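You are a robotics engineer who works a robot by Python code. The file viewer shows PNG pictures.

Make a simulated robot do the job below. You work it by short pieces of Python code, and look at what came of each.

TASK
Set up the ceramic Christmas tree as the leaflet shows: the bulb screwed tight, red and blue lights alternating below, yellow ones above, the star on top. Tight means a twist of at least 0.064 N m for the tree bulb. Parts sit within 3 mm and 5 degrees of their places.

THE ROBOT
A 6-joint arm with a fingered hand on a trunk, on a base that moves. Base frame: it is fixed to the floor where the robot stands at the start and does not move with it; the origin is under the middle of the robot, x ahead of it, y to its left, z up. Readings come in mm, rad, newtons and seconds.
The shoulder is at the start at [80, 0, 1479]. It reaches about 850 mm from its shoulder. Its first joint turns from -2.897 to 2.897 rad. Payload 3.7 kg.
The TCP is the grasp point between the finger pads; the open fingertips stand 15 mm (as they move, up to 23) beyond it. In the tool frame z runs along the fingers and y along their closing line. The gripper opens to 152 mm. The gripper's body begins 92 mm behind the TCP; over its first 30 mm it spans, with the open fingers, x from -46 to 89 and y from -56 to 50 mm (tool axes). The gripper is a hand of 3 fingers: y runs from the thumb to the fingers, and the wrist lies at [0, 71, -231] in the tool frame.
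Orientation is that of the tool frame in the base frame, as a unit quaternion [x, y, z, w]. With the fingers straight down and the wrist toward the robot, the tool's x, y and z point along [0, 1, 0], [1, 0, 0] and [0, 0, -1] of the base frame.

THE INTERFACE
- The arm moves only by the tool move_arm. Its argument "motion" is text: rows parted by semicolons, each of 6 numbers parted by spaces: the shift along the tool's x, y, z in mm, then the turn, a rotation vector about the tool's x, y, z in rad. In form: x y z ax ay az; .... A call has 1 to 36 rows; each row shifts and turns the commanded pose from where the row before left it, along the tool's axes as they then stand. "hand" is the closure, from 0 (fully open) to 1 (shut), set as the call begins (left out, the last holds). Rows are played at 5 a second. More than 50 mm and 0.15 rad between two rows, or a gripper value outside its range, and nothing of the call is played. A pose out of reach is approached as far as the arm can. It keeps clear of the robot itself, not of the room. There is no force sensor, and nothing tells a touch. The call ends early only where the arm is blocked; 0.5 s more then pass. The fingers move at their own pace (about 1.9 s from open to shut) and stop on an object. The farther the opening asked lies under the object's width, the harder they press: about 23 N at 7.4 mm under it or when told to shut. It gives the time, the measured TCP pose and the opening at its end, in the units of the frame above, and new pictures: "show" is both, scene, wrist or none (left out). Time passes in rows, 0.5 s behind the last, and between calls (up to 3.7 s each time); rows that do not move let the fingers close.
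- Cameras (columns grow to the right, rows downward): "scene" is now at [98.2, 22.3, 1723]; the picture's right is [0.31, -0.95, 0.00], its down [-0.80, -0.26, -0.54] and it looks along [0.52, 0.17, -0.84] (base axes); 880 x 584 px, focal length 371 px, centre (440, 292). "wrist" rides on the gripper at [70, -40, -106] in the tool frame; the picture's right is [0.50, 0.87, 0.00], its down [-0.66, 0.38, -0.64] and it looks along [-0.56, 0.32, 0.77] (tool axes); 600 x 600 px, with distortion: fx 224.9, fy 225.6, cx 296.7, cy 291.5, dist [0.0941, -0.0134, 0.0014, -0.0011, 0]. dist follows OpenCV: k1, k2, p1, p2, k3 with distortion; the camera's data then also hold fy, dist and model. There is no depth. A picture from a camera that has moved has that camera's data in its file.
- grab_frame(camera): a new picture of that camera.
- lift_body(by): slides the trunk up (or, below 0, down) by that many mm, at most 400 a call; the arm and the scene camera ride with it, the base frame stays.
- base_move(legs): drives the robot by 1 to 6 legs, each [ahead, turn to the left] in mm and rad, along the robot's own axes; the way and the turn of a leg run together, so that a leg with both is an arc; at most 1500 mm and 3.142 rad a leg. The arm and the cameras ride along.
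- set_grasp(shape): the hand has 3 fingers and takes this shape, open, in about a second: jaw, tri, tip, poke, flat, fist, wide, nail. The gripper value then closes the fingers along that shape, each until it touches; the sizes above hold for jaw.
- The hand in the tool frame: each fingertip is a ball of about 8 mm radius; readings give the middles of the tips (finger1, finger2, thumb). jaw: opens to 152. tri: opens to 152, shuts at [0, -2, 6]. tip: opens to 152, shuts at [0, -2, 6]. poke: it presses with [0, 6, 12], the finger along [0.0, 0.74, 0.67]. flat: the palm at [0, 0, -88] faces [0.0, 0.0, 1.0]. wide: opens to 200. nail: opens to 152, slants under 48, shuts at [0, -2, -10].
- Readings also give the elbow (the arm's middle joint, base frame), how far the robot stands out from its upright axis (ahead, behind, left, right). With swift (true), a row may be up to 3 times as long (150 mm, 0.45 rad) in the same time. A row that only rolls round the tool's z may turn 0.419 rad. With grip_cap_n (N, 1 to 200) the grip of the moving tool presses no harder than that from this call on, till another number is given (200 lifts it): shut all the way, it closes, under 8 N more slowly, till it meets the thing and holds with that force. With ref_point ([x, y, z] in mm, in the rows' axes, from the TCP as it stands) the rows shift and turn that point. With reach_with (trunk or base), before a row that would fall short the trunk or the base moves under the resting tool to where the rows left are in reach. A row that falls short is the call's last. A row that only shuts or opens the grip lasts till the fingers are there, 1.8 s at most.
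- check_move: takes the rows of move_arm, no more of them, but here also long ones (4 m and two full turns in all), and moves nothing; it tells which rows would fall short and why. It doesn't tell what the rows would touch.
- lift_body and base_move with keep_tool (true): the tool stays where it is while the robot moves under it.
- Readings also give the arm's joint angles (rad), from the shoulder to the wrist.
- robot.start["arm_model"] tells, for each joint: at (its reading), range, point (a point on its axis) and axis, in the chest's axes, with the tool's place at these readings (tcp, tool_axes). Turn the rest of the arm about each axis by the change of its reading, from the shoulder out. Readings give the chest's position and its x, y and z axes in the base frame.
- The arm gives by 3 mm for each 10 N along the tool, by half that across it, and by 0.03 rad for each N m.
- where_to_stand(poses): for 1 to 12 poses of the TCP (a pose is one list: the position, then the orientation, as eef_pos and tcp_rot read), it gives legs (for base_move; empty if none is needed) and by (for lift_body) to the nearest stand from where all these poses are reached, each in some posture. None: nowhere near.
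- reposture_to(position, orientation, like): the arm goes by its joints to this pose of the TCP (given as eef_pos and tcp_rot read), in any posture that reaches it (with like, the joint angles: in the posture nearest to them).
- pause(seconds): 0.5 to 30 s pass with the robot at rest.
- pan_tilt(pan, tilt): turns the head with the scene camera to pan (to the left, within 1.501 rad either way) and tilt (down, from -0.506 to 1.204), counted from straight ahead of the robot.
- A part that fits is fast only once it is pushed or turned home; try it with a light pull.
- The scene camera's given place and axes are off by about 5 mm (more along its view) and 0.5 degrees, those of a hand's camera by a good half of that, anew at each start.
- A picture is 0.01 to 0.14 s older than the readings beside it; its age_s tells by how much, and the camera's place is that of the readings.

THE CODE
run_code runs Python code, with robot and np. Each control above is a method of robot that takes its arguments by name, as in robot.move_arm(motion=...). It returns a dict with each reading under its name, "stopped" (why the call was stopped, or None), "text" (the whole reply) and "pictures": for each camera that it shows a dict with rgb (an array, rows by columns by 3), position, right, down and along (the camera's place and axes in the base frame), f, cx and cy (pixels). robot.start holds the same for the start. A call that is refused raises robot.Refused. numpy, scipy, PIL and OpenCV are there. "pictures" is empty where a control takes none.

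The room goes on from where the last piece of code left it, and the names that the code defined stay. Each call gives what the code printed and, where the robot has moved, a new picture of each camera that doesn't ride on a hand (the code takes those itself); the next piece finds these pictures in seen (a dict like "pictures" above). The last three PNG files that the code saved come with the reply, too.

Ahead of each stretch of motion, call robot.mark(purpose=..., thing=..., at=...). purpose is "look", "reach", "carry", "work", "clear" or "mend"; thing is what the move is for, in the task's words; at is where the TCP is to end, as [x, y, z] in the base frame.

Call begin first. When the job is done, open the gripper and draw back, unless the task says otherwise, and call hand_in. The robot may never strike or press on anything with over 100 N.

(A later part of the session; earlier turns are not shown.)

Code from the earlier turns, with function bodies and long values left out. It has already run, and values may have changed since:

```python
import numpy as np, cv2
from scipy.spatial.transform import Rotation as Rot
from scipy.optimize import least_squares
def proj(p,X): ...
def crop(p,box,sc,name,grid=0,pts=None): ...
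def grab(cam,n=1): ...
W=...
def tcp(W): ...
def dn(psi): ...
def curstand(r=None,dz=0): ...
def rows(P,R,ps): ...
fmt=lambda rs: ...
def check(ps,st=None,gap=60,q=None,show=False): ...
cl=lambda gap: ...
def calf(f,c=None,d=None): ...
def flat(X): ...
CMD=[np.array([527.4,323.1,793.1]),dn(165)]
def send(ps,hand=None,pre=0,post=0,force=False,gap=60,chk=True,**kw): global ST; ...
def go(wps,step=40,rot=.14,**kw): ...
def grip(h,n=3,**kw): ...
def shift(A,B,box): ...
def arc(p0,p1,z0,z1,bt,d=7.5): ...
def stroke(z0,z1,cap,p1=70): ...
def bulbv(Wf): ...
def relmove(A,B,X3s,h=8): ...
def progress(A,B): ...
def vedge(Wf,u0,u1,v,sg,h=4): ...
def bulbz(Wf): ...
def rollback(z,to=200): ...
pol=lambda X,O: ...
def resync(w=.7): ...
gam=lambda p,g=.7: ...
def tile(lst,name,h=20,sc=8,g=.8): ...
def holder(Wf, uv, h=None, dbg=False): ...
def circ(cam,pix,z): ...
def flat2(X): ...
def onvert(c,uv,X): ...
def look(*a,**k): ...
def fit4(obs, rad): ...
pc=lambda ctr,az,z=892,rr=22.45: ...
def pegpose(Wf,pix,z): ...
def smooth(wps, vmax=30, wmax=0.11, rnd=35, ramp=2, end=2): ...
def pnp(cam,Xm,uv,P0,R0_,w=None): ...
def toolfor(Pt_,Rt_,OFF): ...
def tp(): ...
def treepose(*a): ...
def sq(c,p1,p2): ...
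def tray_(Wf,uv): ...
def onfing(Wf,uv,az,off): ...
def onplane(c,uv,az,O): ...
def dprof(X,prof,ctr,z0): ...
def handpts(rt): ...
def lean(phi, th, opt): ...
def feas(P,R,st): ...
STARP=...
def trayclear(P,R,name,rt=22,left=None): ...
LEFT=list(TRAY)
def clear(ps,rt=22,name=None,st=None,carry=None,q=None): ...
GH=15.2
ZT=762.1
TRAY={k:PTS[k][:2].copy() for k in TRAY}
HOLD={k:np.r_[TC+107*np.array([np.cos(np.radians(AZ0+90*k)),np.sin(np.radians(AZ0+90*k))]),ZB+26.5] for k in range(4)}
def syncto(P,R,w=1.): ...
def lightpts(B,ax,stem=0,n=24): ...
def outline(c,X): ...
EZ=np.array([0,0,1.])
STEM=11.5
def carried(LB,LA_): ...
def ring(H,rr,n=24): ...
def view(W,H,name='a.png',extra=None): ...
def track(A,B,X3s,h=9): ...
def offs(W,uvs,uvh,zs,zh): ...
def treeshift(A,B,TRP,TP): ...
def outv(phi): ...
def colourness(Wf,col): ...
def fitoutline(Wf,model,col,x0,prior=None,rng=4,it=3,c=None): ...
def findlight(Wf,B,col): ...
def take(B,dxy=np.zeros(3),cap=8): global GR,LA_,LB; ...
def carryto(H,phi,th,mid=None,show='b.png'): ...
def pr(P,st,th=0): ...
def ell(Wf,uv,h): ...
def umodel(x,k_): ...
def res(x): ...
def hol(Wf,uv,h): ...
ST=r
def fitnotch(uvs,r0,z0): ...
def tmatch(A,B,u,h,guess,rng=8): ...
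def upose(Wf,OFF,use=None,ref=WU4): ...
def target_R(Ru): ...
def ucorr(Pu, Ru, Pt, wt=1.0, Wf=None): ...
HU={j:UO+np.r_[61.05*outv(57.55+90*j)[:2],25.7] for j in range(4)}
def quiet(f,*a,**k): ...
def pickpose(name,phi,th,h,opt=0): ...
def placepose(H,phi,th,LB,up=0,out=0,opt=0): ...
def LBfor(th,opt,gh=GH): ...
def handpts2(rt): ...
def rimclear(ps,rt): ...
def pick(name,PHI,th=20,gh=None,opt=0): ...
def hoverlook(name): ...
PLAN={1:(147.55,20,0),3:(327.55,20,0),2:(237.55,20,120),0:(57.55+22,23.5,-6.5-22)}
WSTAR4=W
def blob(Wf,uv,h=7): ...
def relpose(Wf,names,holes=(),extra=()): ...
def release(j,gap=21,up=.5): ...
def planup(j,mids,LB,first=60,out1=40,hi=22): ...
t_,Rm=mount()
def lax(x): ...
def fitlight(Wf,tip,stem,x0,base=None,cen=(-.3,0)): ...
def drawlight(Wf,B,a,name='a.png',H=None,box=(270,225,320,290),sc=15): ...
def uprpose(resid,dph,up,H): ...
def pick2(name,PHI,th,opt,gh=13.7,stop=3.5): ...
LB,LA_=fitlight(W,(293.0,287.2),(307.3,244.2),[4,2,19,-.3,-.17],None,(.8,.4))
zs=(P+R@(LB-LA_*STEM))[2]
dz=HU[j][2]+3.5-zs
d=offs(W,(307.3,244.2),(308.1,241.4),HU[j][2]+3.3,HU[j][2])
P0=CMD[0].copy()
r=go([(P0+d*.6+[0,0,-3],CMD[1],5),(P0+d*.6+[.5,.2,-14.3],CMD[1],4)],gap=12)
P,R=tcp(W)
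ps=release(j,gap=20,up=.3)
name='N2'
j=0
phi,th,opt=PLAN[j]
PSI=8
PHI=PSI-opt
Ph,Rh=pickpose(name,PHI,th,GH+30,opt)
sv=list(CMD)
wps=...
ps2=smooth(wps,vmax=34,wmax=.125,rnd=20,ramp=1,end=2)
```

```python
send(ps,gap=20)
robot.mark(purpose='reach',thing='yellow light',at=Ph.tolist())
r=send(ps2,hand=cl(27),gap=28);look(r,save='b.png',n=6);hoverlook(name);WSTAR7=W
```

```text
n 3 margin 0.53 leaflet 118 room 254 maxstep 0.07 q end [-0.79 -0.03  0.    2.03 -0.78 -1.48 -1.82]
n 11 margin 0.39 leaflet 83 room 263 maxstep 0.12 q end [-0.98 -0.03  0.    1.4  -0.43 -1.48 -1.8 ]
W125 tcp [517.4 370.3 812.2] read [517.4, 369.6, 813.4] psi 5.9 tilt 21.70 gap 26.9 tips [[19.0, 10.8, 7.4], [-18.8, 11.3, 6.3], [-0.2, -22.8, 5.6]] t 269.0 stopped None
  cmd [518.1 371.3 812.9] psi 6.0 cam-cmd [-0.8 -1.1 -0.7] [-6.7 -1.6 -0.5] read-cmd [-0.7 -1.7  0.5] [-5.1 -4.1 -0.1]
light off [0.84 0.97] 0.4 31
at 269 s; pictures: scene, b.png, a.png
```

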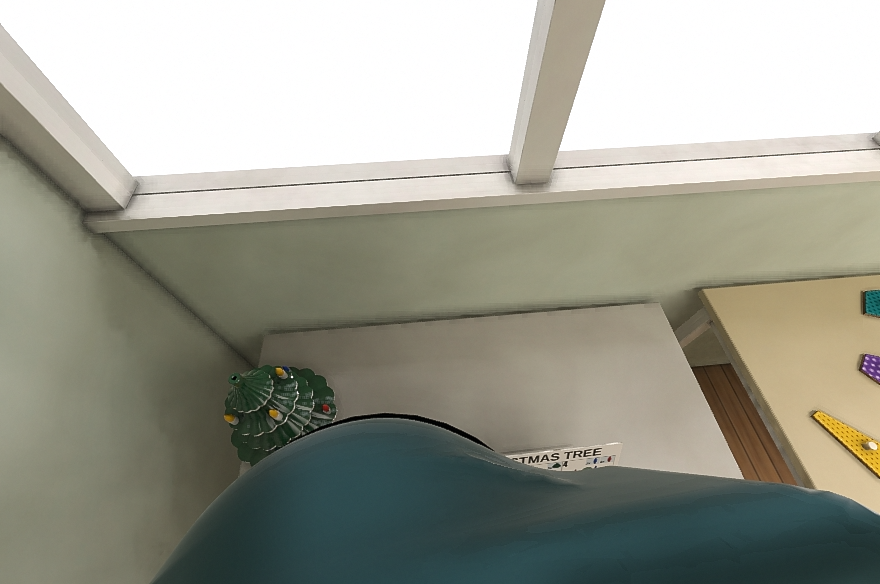

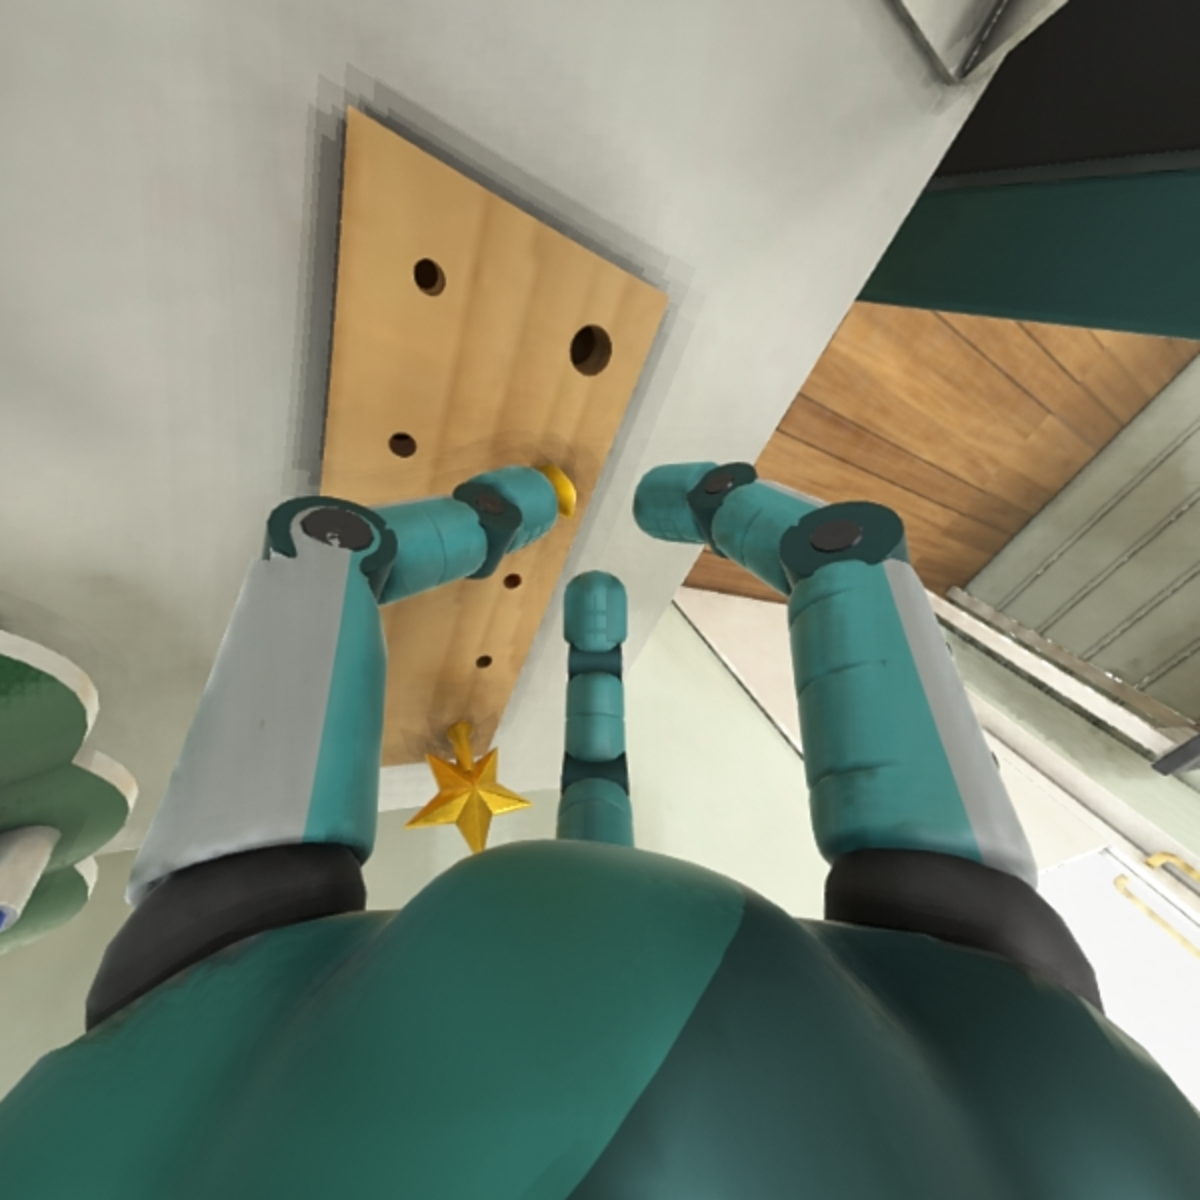

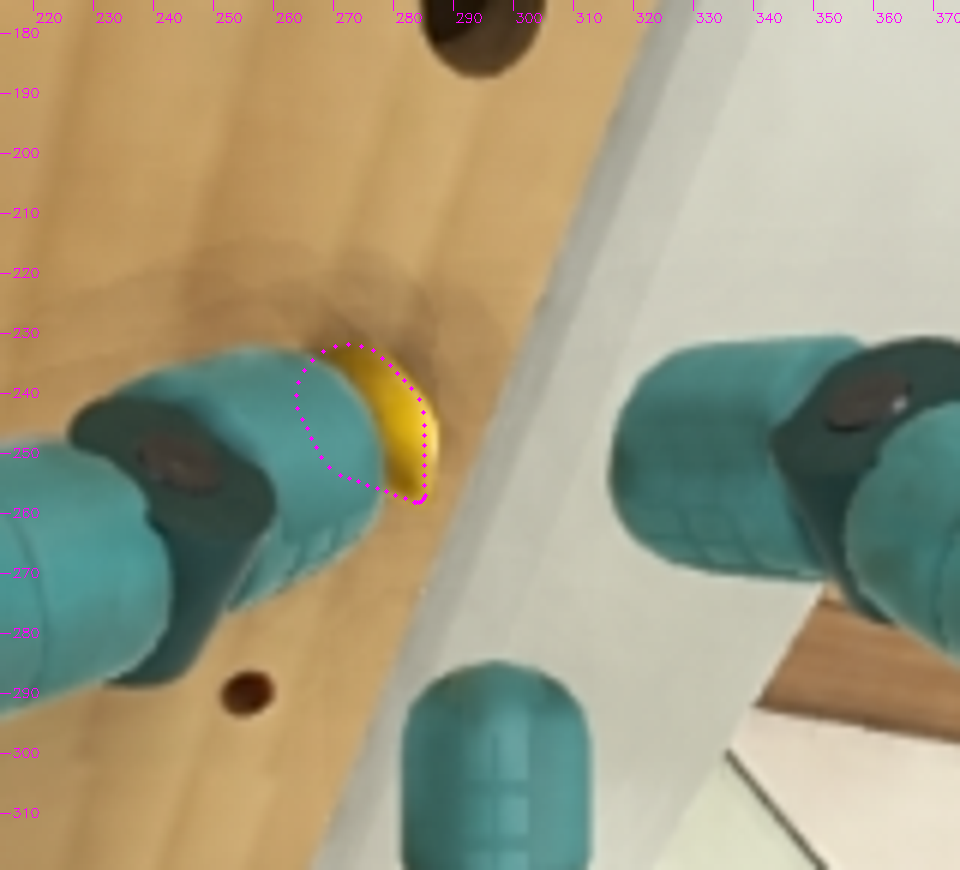

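```python
def blob(Wf,uv,h=7):
    g=Wf['rgb'].astype(float).mean(2)
    for it in range(2):
        u,v=int(round(uv[0])),int(round(uv[1]));a=g[v-h:v+h+1,u-h:u+h+1];bg=np.percentile(a,85);w=np.clip((bg*.85-a)/(bg*.25),0,1);yy,xx=np.mgrid[-h:h+1,-h:h+1]
        uv=np.array([u+(w*xx).sum()/w.sum(),v+(w*yy).sum()/w.sum()])
    return uv
def holepose(Wf,holes):
    c=calf(Wf);X=np.array([np.r_[TRAY[n_],ZT] for n_ in holes]);g=proj(c,X)
    hh=[int(np.ptp(proj(c,ring(x,3.5)),axis=0).max()/2+4) for x in X];uv=np.array([blob(Wf,u,h) for u,h in zip(g,hh)]);P,R=tcp(Wf)
    f=lambda x:np.r_[np.ravel(proj(c,(X-P-x[:3])@Rot.from_rotvec(x[3:]).as_matrix()+P)-uv)/.4,x[:3]/1.5,x[3:]/.004]
    s_=least_squares(f,np.zeros(6),loss='soft_l1');print('true-read',s_.x[:3].round(1),(s_.x[3:]*1e3).round(1),(s_.fun[:-6]*.4).round(1))
    return P+s_.x[:3],Rot.from_rotvec(s_.x[3:]).as_matrix()@R
Pt,Rt=holepose(W,('F1','F2','N3','N4'));syncto(Pt,Rt,.85)
Pg,Rg=pickpose(name,PHI,th,13.9,opt)
robot.mark(purpose='reach',thing='yellow light',at=Pg.tolist())
r=go([(Pg+[0,0,15],Rg,18),(Pg+[0,0,3.5],Rg,6)],gap=24,hand=cl(23.5));look(r,save=None,n=6);WSTAR8=W
Pt,Rt=holepose(W,('F1','F2','N3','N4'));print('to go',Pg-Pt)
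P,R=tcp(W);B=np.r_[TRAY[name],ZT];Bc=P+R@(Rt.T@(B-Pt))
crop(gam(W,.9),(245,215,350,320),7,'a.png',grid=10,pts=outline(calf(W),lightpts(Bc,EZ)))
```

```text
true-read [ 0.1 -0.9  0.5] [0.2 0.8 0.6] [-0.1  0.1 -0.  -0.3  0.2  0.3  0.  -0. ]
n 3 margin 0.59 leaflet 96 room 276 maxstep 0.09 q end [-0.98  0.01  0.    1.24 -0.43 -1.37 -1.75]
W126 tcp [517.1 375.  784.4] read [515.9, 373.3, 785.6] psi 6.0 tilt 21.18 gap 24.4 tips [[16.9, 9.7, 6.8], [-18.0, 10.2, 5.1], [0.2, -19.7, 5.6]] t 270.0 stopped None
  cmd [518.1 371.3 785.1] psi 6.0 cam-cmd [-1.   3.6 -0.7] [ 4.2 -3.8 -2. ] read-cmd [-2.2  2.   0.5] [ 4.5 -2.4 -3.2]
true-read [-0.4 -1.6  1.1] [ 0.9  1.7 -2. ] [ 0.2  0.1 -0.2 -1.1 -0.3  0.8  0.7  0. ]
to go [ 1.423 -2.011 -3.888]
at 270 s; pictures: scene, a.png
```

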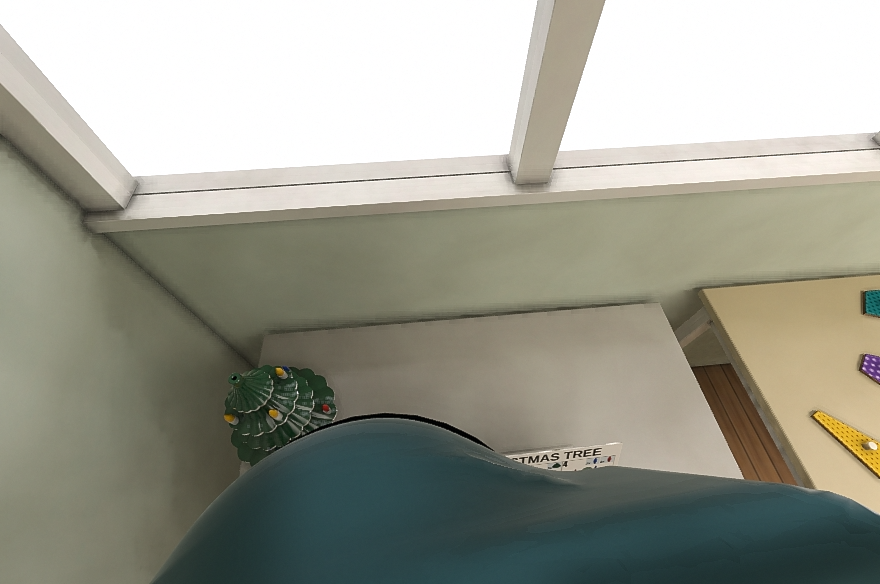

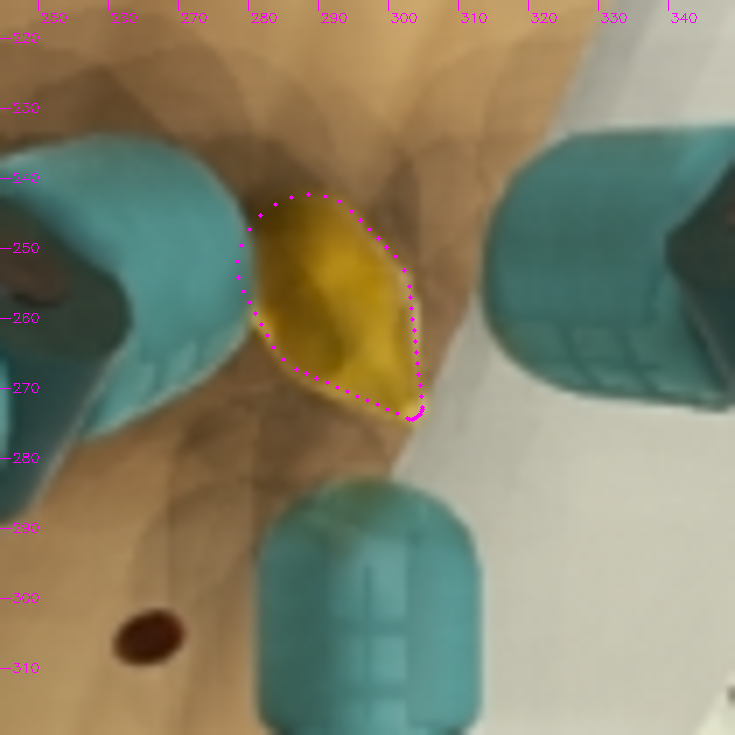

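```python
go([(CMD[0]+[1.2,-1.7,-4.0],CMD[1])],gap=24)
r=grip(1.0,4,grip_cap_n=6);look(r,save=None,n=5)
crop(gam(W,.9),(245,215,350,320),7,'a.png',grid=10)
LB=LBfor(th,opt,13.6);LA_=lean(0,th,opt).T@EZ;print(LB)
P,R=tcp(W);print(proj(calf(W),P+R@(LB+LA_*27.5)))
pl,m=planup(0,[(np.array([565,500,940.]),lean(65,th,opt)),(np.array([630,605,1015.]),lean(80,th,opt)),(np.array([705,630,1018.]),lean(85,th,opt))],LB,first=55,out1=0,hi=22)
rs=rows(*CMD,pl);print(robot.check_move(motion=fmt(rs))['text'])
```

```text
n 1 margin 0.65 leaflet 99 room 278 maxstep 0.02 q end [-0.98  0.01  0.    1.22 -0.44 -1.35 -1.75]
W127 tcp [518.3 371.4 781.9] read [518.9, 371.0, 780.9] psi 6.0 tilt 21.34 gap 9.9 tips [[10.0, 5.7, 5.8], [-11.2, 7.1, 5.8], [0.1, -12.2, 6.5]] t 272.0 stopped None
  cmd [519.3 369.6 781.1] psi 6.0 cam-cmd [-1.   1.8  0.9] [ 2.7 -1.2 -1.8] read-cmd [-0.4  1.4 -0.2] [ 4.5 -2.4 -3.2]
[-2.845 -4.093 18.654]
[306.196 280.691]
{'tree': 45.9, 'tray': 78.5, 'placed': 18.2, 'upper': 6.3}
[519. 370. 789.] 6 [-0.98 -0.    0.    1.27 -0.43 -1.39 -1.76] 0.62 [ 494.  182. 1137.] 97
[519. 370. 797.] 6 [-0.98 -0.02  0.    1.32 -0.43 -1.42 -1.78] 0.59 [ 494.  178. 1136.] 95
[519. 370. 813.] 6 [-0.98 -0.03  0.    1.4  -0.43 -1.48 -1.81] 0.53 [ 493.  171. 1136.] 91
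[522. 378. 842.] 7 [-0.98 -0.03  0.    1.52 -0.43 -1.57 -1.88] 0.44 [ 493.  171. 1136.] 95
[530. 401. 861.] 11 [-0.97  0.02  0.    1.53 -0.43 -1.6  -1.98] 0.41 [ 496.  191. 1138.] 118
[539. 426. 881.] 16 [-0.96  0.09  0.    1.52 -0.44 -1.62 -2.08] 0.39 [ 498.  213. 1141.] 117
[548. 450. 900.] 20 [-0.95  0.16  0.    1.51 -0.44 -1.64 -2.17] 0.37 [ 501.  236. 1147.] 119
[556. 475. 920.] 24 [-0.94  0.23  0.    1.48 -0.43 -1.64 -2.26] 0.36 [ 505.  259. 1154.] 125
[566. 499. 939.] 28 [-0.94  0.3   0.    1.45 -0.43 -1.65 -2.35] 0.36 [ 509.  282. 1163.] 136
[579. 523. 956.] 32 [-0.92  0.38  0.    1.39 -0.42 -1.63 -2.43] 0.37 [ 515.  305. 1174.] 150
[594. 546. 973.] 35 [-0.9   0.46  0.    1.32 -0.41 -1.62 -2.51] 0.39 [ 522.  329. 1188.] 168
[608. 570. 990.] 38 [-0.88  0.54  0.    1.24 -0.39 -1.59 -2.58] 0.42 [ 529.  351. 1204.] 189
[ 623.  594. 1007.] 42 [-0.86  0.63  0.    1.15 -0.38 -1.55 -2.64] 0.36 [ 537.  374. 1223.] 214
[ 646.  610. 1016.] 44 [-0.83  0.71  0.    1.03 -0.36 -1.49 -2.7 ] 0.3 [ 549.  390. 1242.] 235
[ 677.  621. 1017.] 46 [-0.78  0.78  0.    0.9  -0.34 -1.4  -2.76] 0.24 [ 566.  402. 1260.] 254
[ 706.  625. 1017.] 48 [-0.73  0.84  0.    0.77 -0.32 -1.32 -2.82] 0.18 [ 583.  411. 1277.] 270
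[ 731.  607. 1014.] 49 [-0.67  0.79  0.    0.86 -0.3  -1.33 -2.89] 0.11 [ 593.  396. 1264.] 251
[ 744.  593. 1008.] 49 [-0.64  0.76  0.    0.9  -0.29 -1.33 -2.93] 0.07 [ 598.  386. 1255.] 238
[ 746.  590. 1001.] 49 [-0.64  0.75  0.    0.9  -0.29 -1.31 -2.93] 0.07 [ 598.  383. 1252.] 234
n 19 margin 0.07 leaflet 91 room 64 maxstep 0.14 q end [-0.64  0.75  0.    0.9  -0.29 -1.31 -2.93]
every row is in reach
fingertips at the last pose, as now bent (base frame): [[749.0, 578.0, 1000.0], [732.0, 589.0, 996.0], [753.0, 596.0, 992.0]]
at 272 s; pictures: scene, a.png
```

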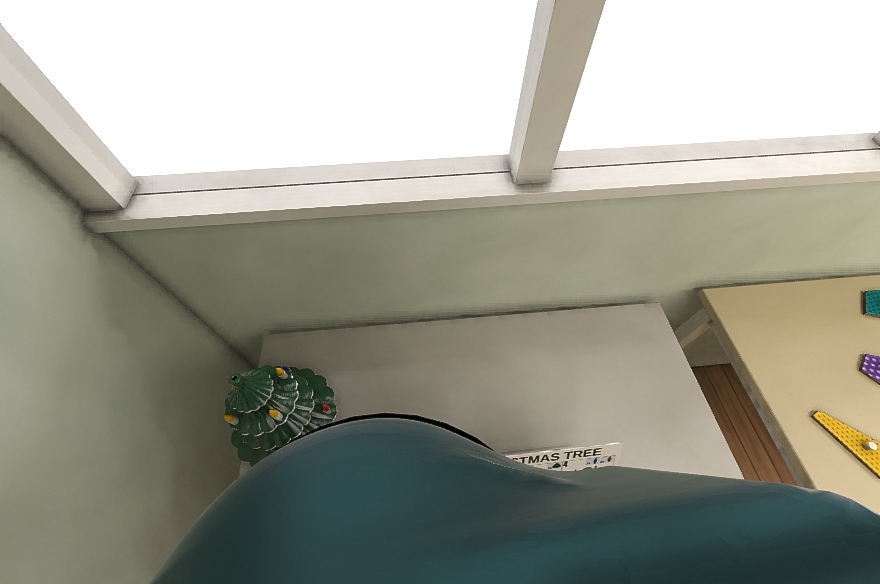

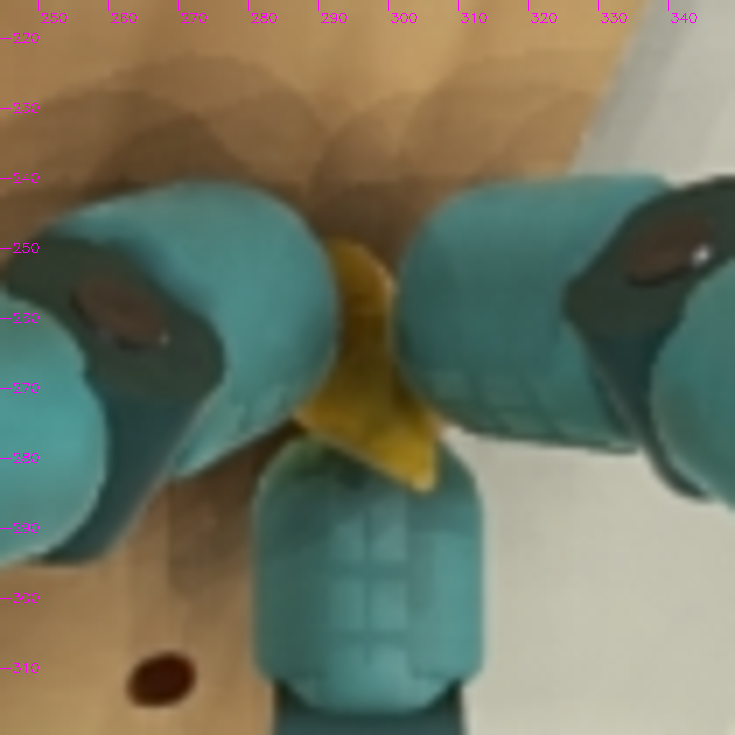

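```python
LEFT.remove(name);WG=W
robot.mark(purpose='carry',thing='yellow light',at=placepose(HU[j],phi,th,LB,0,0,opt)[0].tolist())
r=send(pl,gap=12);look(r,save='b.png',n=8);view(W,HU[j]);P,R=tcp(W);print(P+R@(LB-LA_*STEM)-HU[j],ST['joint angles'])
```

```text
n 19 margin 0.07 leaflet 91 room 64 maxstep 0.14 q end [-0.64  0.75  0.    0.9  -0.29 -1.31 -2.93]
W128 tcp [ 744.   591.  1001.7] read [745.1, 590.0, 1001.5] psi 48.9 tilt 21.32 gap 10.1 tips [[10.0, 5.7, 5.8], [-11.2, 7.1, 5.8], [0.1, -12.2, 6.5]] t 276.5 stopped None
  cmd [ 745.5  589.6 1000.7] psi 48.8 cam-cmd [-1.5  1.4  1. ] [ 2.9 -4.8  1.7] read-cmd [-0.4  0.4  0.8] [ 3.1 -3.1  2.8]
[-0.547  2.78  10.965] [-0.641, 0.745, 0.0, 0.908, -0.288, -1.316, -2.93]
at 276 s; pictures: scene, b.png, a.png
```

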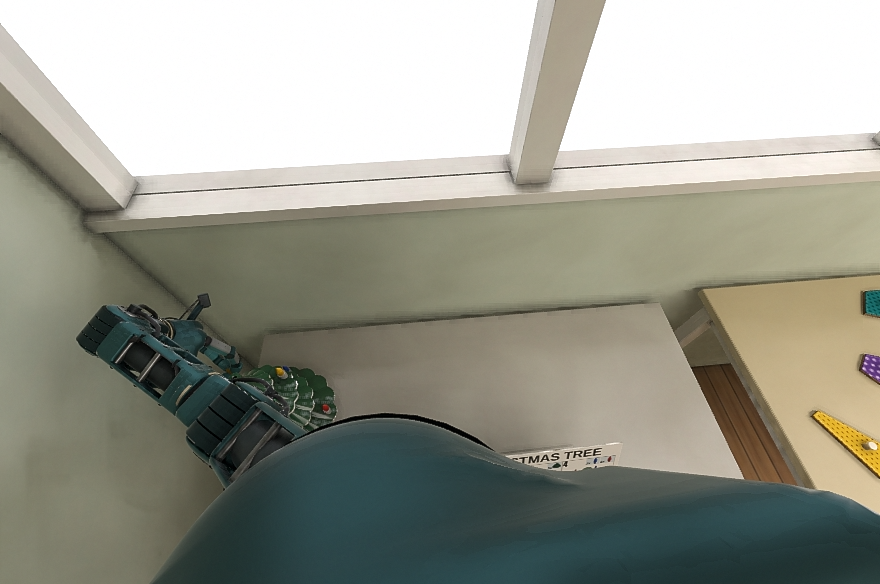

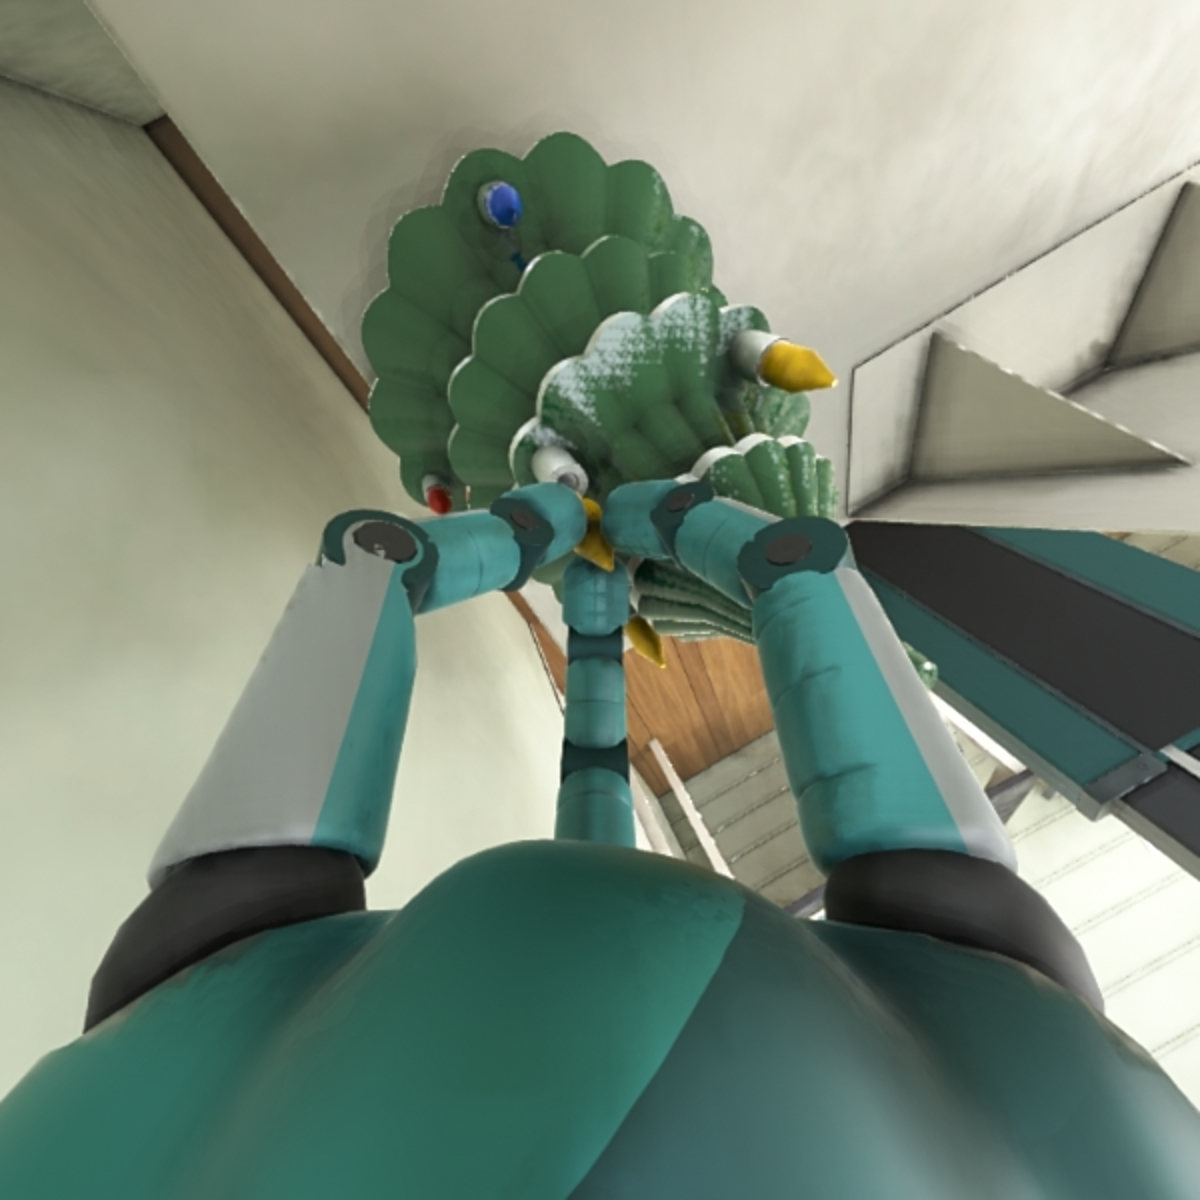

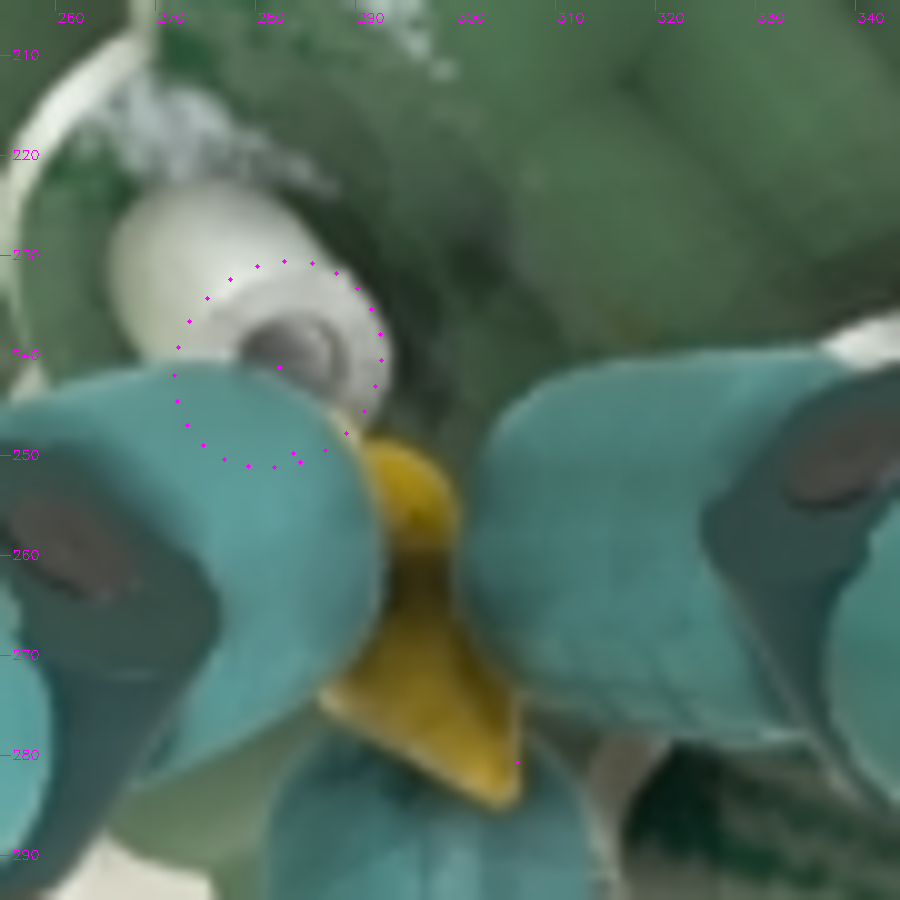

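```python
Wn=grab('wrist',14);c=calf(Wn);P,R=tcp(Wn)
E=np.array([(292,248.4),(295,249.3),(298,251.6),(300,255),(306.6,276),(306.5,281),(305.5,284.6),(303,285.0),(297,281.7),(291,278),(286.8,274.6)],float)
def f(x):
    B=x[:3];a=lax(x);uv=proj(c,lightpts(P+R@B,R@a,n=48)).astype(np.float32);h=cv2.convexHull(uv)
    H=uv.astype(float)[cv2.convexHull(uv,returnPoints=False)[:,0]];Hx=proj(c,lightpts(P+R@B,R@a,n=48))[cv2.convexHull(uv,returnPoints=False)[:,0]]
    A_,B_=Hx,np.roll(Hx,-1,0);n=np.c_[(B_-A_)[:,1],-(B_-A_)[:,0]];n/=np.linalg.norm(n,axis=1)[:,None]+1e-12
    n*=np.sign(((A_-Hx.mean(0))*n).sum(1))[:,None];d=((E[:,None]-A_[None])*n[None]).sum(2).max(1)
    g=B+a*(B[2]-6)/-a[2]
    return np.r_[(d-.4)/.35,(g[:2]-[-.5,.1])/.8,(x[3:]-x0[3:])/.04]
x0=np.r_[LB,LA_[:2]/-LA_[2]];s_=least_squares(f,x0);print(x0.round(2),s_.x.round(2),s_.fun.round(1),np.sqrt(np.diag(np.linalg.inv(s_.jac.T@s_.jac))).round(2))
LB2,LA2=s_.x[:3],lax(s_.x);print(R@LA2,P+R@(LB2-LA2*STEM)-HU[j],proj(c,P+R@(LB2-LA2*STEM)))
drawlight(Wn,LB2,LA2,H=HU[j],box=(265,225,320,290))
```

```text
[-2.84 -4.09 18.65  0.22  0.32] [-1.94 -4.47 16.78  0.15  0.32] [ 1.1  0.6  0.6 -0.8  1.5  0.5 -1.3 -0.   1.3  1.7  0.   0.2 -1.5 -1.9 -0.2] [0.45 0.39 0.86 0.01 0.02]
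[-0.055  0.045  0.997] [ 1.024  2.65  12.814] [284.427 248.968]
at 276 s; pictures: a.png
```

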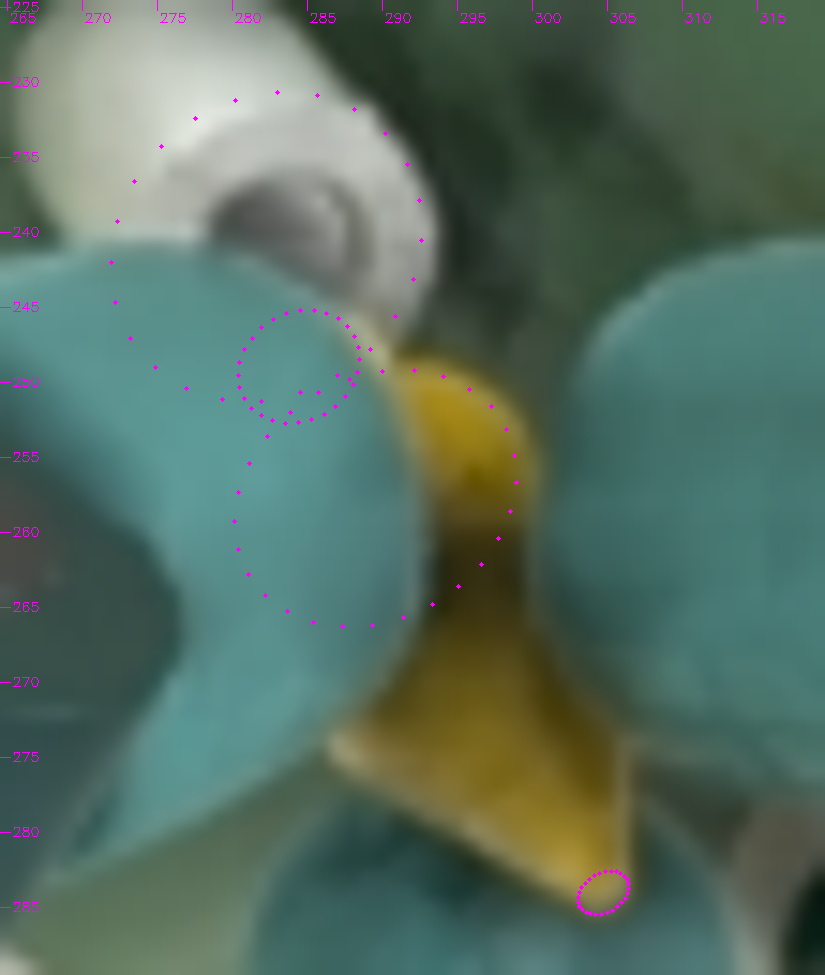

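```python
LB=LB2+(LB2-t_)/np.linalg.norm(LB2-t_)*1.0;LA_=LA2
zs=(P+R@(LB-LA_*STEM))[2]
d=offs(Wn,(284.6,248.8),(283.3,241.1),zs,HU[j][2]);print(zs,d)
P0=CMD[0].copy();dz=HU[j][2]+3.8-zs
r=go([(P0+d+[0,0,dz],CMD[1],5)],gap=12)
look(r,save=None,n=8);drawlight(W,LB,LA_,H=HU[j],box=(265,225,320,290));P,R=tcp(W);print((P+R@(LB-LA_*STEM))-HU[j],ST['joint angles'])
```

```text
972.0015340073913 [-0.75  -2.987  0.   ]
n 2 margin 0.07 leaflet 230 room 88 maxstep 0.02 q end [-0.63  0.74  0.    0.89 -0.29 -1.29 -2.93]
W129 tcp [743.9 586.4 992.8] read [743.5, 587.5, 992.3] psi 48.7 tilt 21.34 gap 10.0 tips [[10.0, 5.7, 5.8], [-11.5, 5.3, 5.7], [0.1, -12.2, 6.5]] t 277.4 stopped None
  cmd [744.8 586.6 992.5] psi 48.8 cam-cmd [-0.9 -0.1  0.3] [ 2.8  0.4 -2.5] read-cmd [-1.3  0.9 -0.2] [ 2.5  0.1 -4.2]
[ 0.173 -2.1    3.119] [-0.637, 0.733, 0.0, 0.901, -0.286, -1.3, -2.923]
at 277 s; pictures: scene, a.png
```

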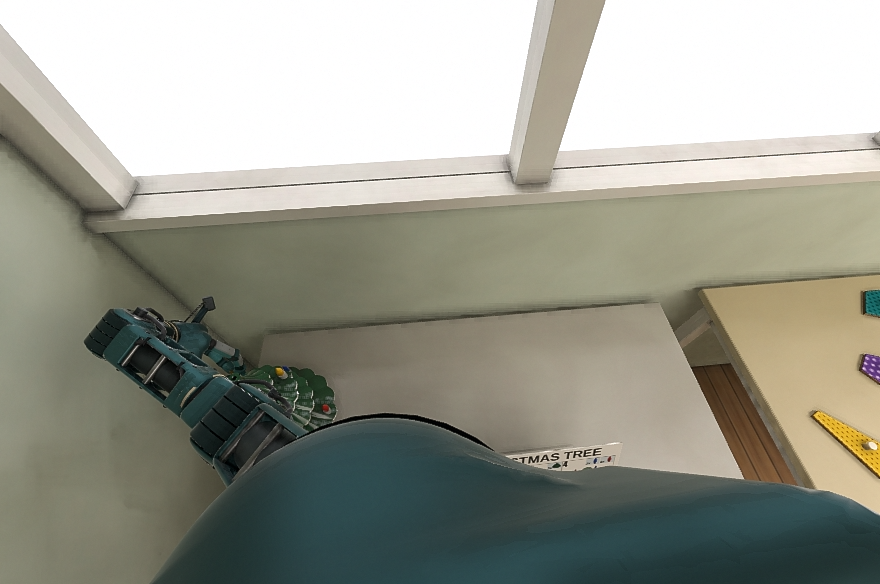

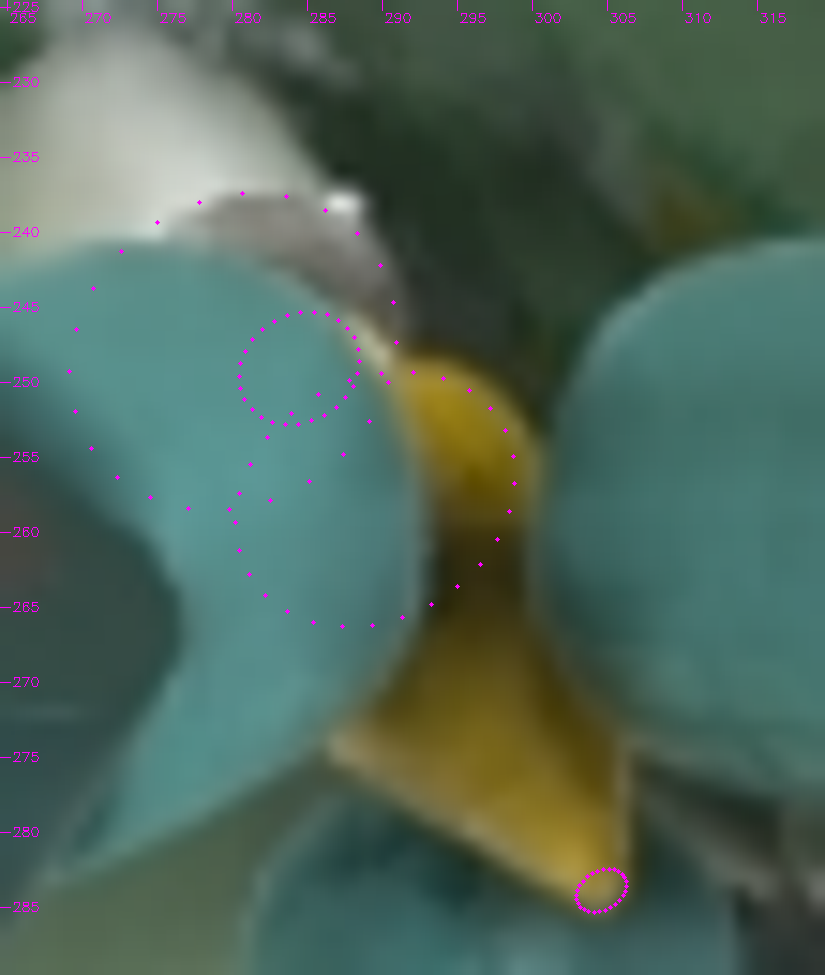

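```python
d=offs(W,(284.6,248.8),(280.8,247.8),HU[j][2]+3.3,HU[j][2]);print(d)
P0=CMD[0].copy()
r=go([(P0+d*.85+[0,0,-1.5],CMD[1],4),(P0+d*.85+[0,0,-9],CMD[1],3)],gap=12)
look(r,save=None,n=8);drawlight(W,LB,LA_,H=HU[j],box=(265,225,320,290));P,R=tcp(W);print((P+R@(LB-LA_*STEM))-HU[j],ST['joint angles'])
```

```text
[-0.253  1.726  0.   ]
n 4 margin 0.08 leaflet 232 room 90 maxstep 0.03 q end [-0.64  0.75  0.    0.83 -0.29 -1.25 -2.91]
W130 tcp [744.2 589.5 984.5] read [744.4, 589.1, 985.0] psi 48.7 tilt 21.33 gap 10.0 tips [[10.0, 5.7, 5.8], [-11.5, 5.3, 5.7], [0.1, -12.2, 6.5]] t 278.7 stopped None
  cmd [744.6 588.1 983.5] psi 48.8 cam-cmd [-0.4  1.5  1. ] [ 3.  -1.2 -2.3] read-cmd [-0.2  1.   1.5] [ 1.7 -1.4 -2. ]
[ 0.481  1.    -5.205] [-0.639, 0.745, 0.0, 0.843, -0.291, -1.257, -2.908]
at 279 s; pictures: scene, a.png
```

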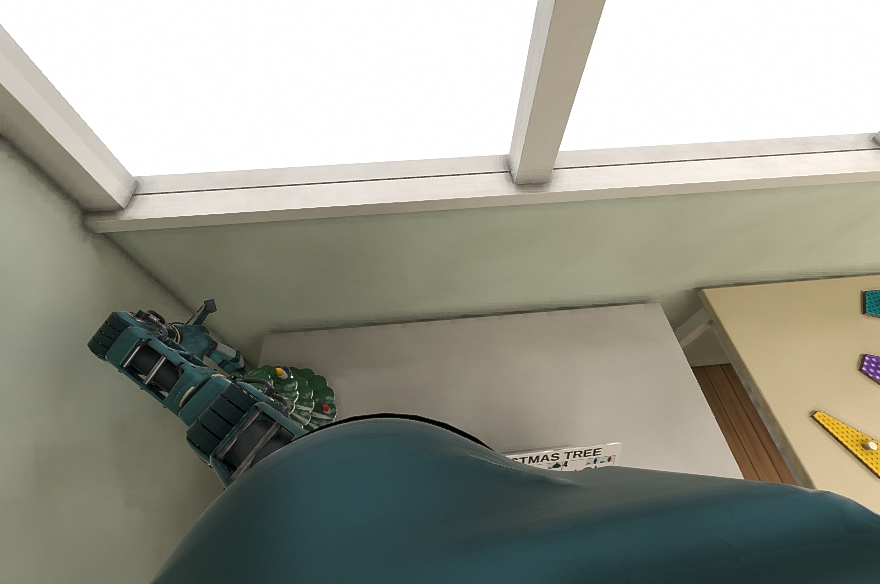

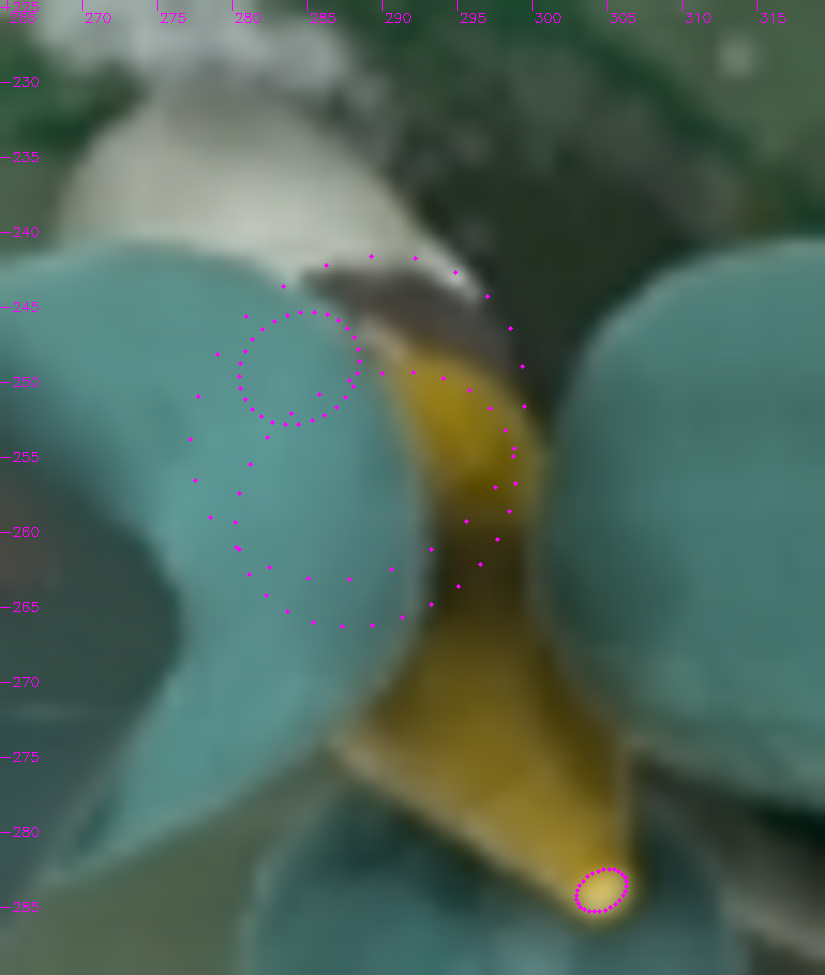

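```python
Wb=W
r=go([(CMD[0]+[.2,0,-5.6],CMD[1],3)],gap=12)
look(r,save=None,n=8);drawlight(W,LB,LA_,H=HU[j],box=(265,225,320,290));P,R=tcp(W);print((P+R@LB)-HU[j],ST['joint angles'])
c=calf(W);crop(gam(W,.8),(160,40,480,360),3,'b.png',grid=20,pts=np.vstack([proj(c,ring(HU[3],7.85)),proj(c,ring(HOLD[0],7.85))]))
```

```text
n 2 margin 0.09 leaflet 234 room 95 maxstep 0.03 q end [-0.64  0.75  0.    0.8  -0.29 -1.23 -2.9 ]
W131 tcp [744.1 589.  979.6] read [744.6, 588.4, 980.2] psi 48.7 tilt 21.39 gap 10.4 tips [[10.0, 5.7, 5.8], [-11.5, 5.3, 5.7], [0.3, -11.8, 4.9]] t 279.7 stopped None
  cmd [744.8 588.1 977.9] psi 48.8 cam-cmd [-0.6  0.9  1.7] [ 1.9 -0.8 -1.9] read-cmd [-0.2  0.3  2.3] [ 4.2 -0.2 -2.3]
[-0.145  0.949  1.434] [-0.637, 0.75, 0.0, 0.813, -0.293, -1.232, -2.902]
at 280 s; pictures: scene, a.png, b.png
```

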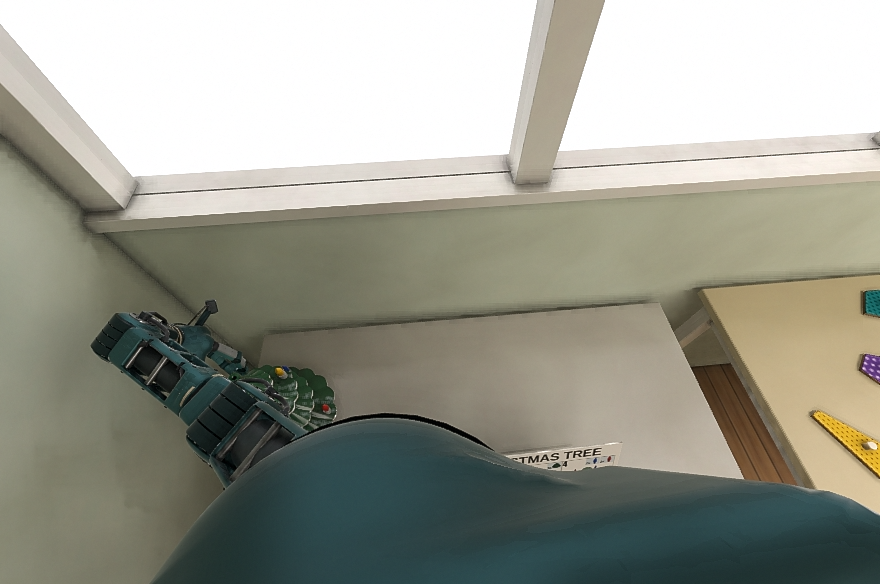

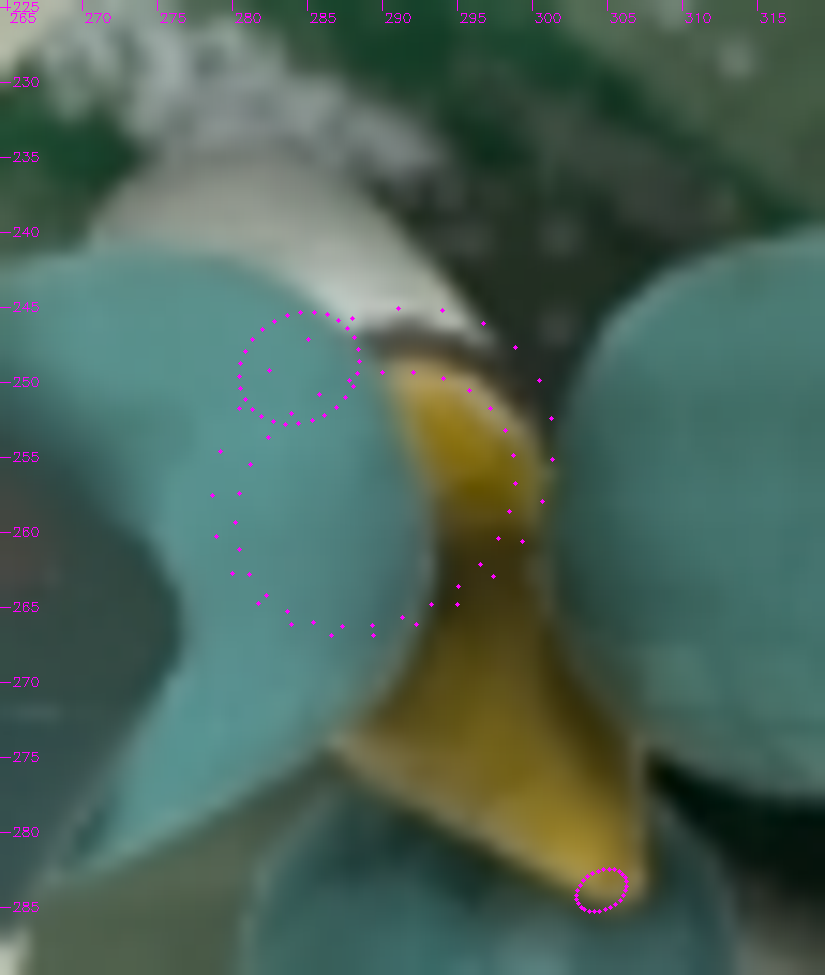

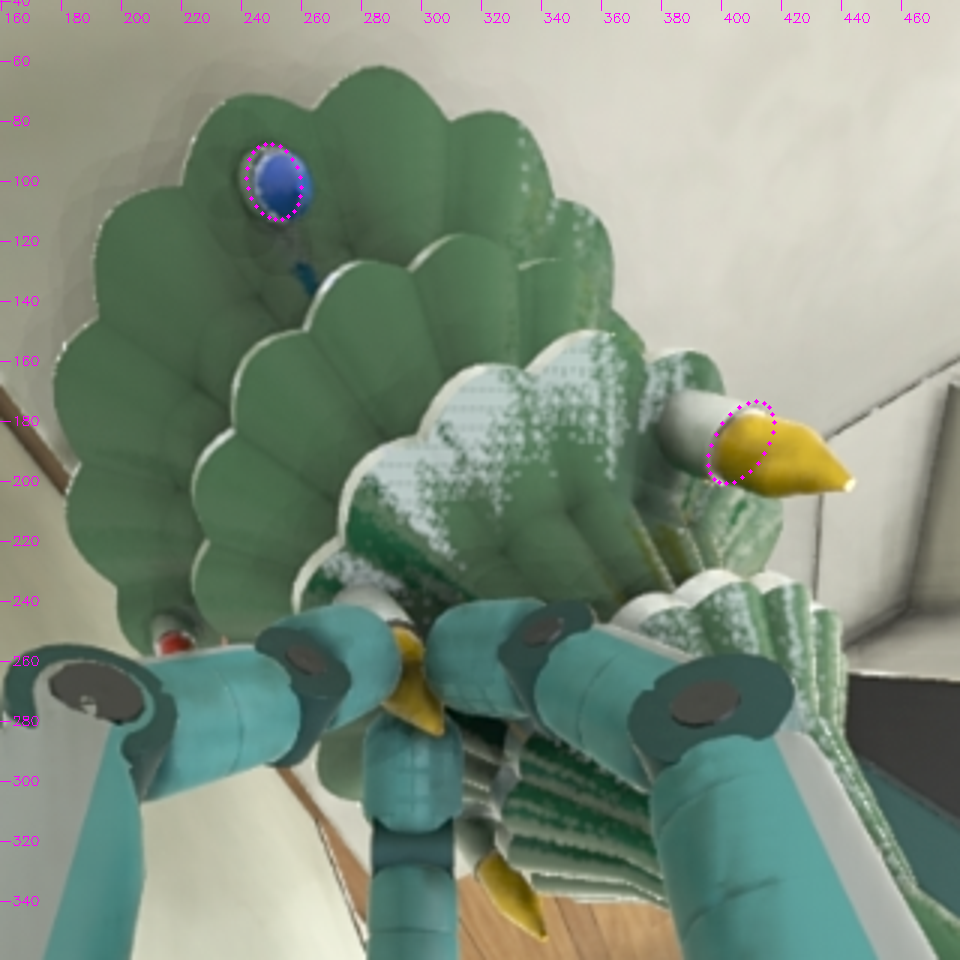

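```python
ps=release(j,gap=18,up=1.0)
crop(gam(WSTAR4,.8),(185,280,285,390),9,'b.png',grid=10)
c=calf(WSTAR8);print(proj(c,STARP[[0,4,6,8]]))
crop(gam(WSTAR7,.8),(195,350,275,435),11,'c.png',grid=10)
```

```text
n 1 margin 0.10 leaflet 237 room 96 maxstep 0.02 q end [-0.64  0.76  0.    0.79 -0.29 -1.22 -2.9 ]
W132 tcp [744.5 589.1 978.5] read [744.5, 588.5, 979.8] psi 48.8 tilt 21.26 gap 16.8 tips [[13.9, 8.1, 5.9], [-14.3, 7.7, 5.1], [0.4, -15.9, 5.2]] t 280.8 stopped None
  cmd [745.  588.5 978.9] psi 48.8 cam-cmd [-0.5  0.6 -0.3] [ 4.2  0.1 -1.5] read-cmd [-0.5  0.   0.9] [ 2.4  0.4 -2.4]
[[237.652 391.865]
 [249.018 462.935]
 [204.687 442.911]
 [277.469 425.67 ]]
at 281 s; pictures: scene, a.png, b.png, c.png
```

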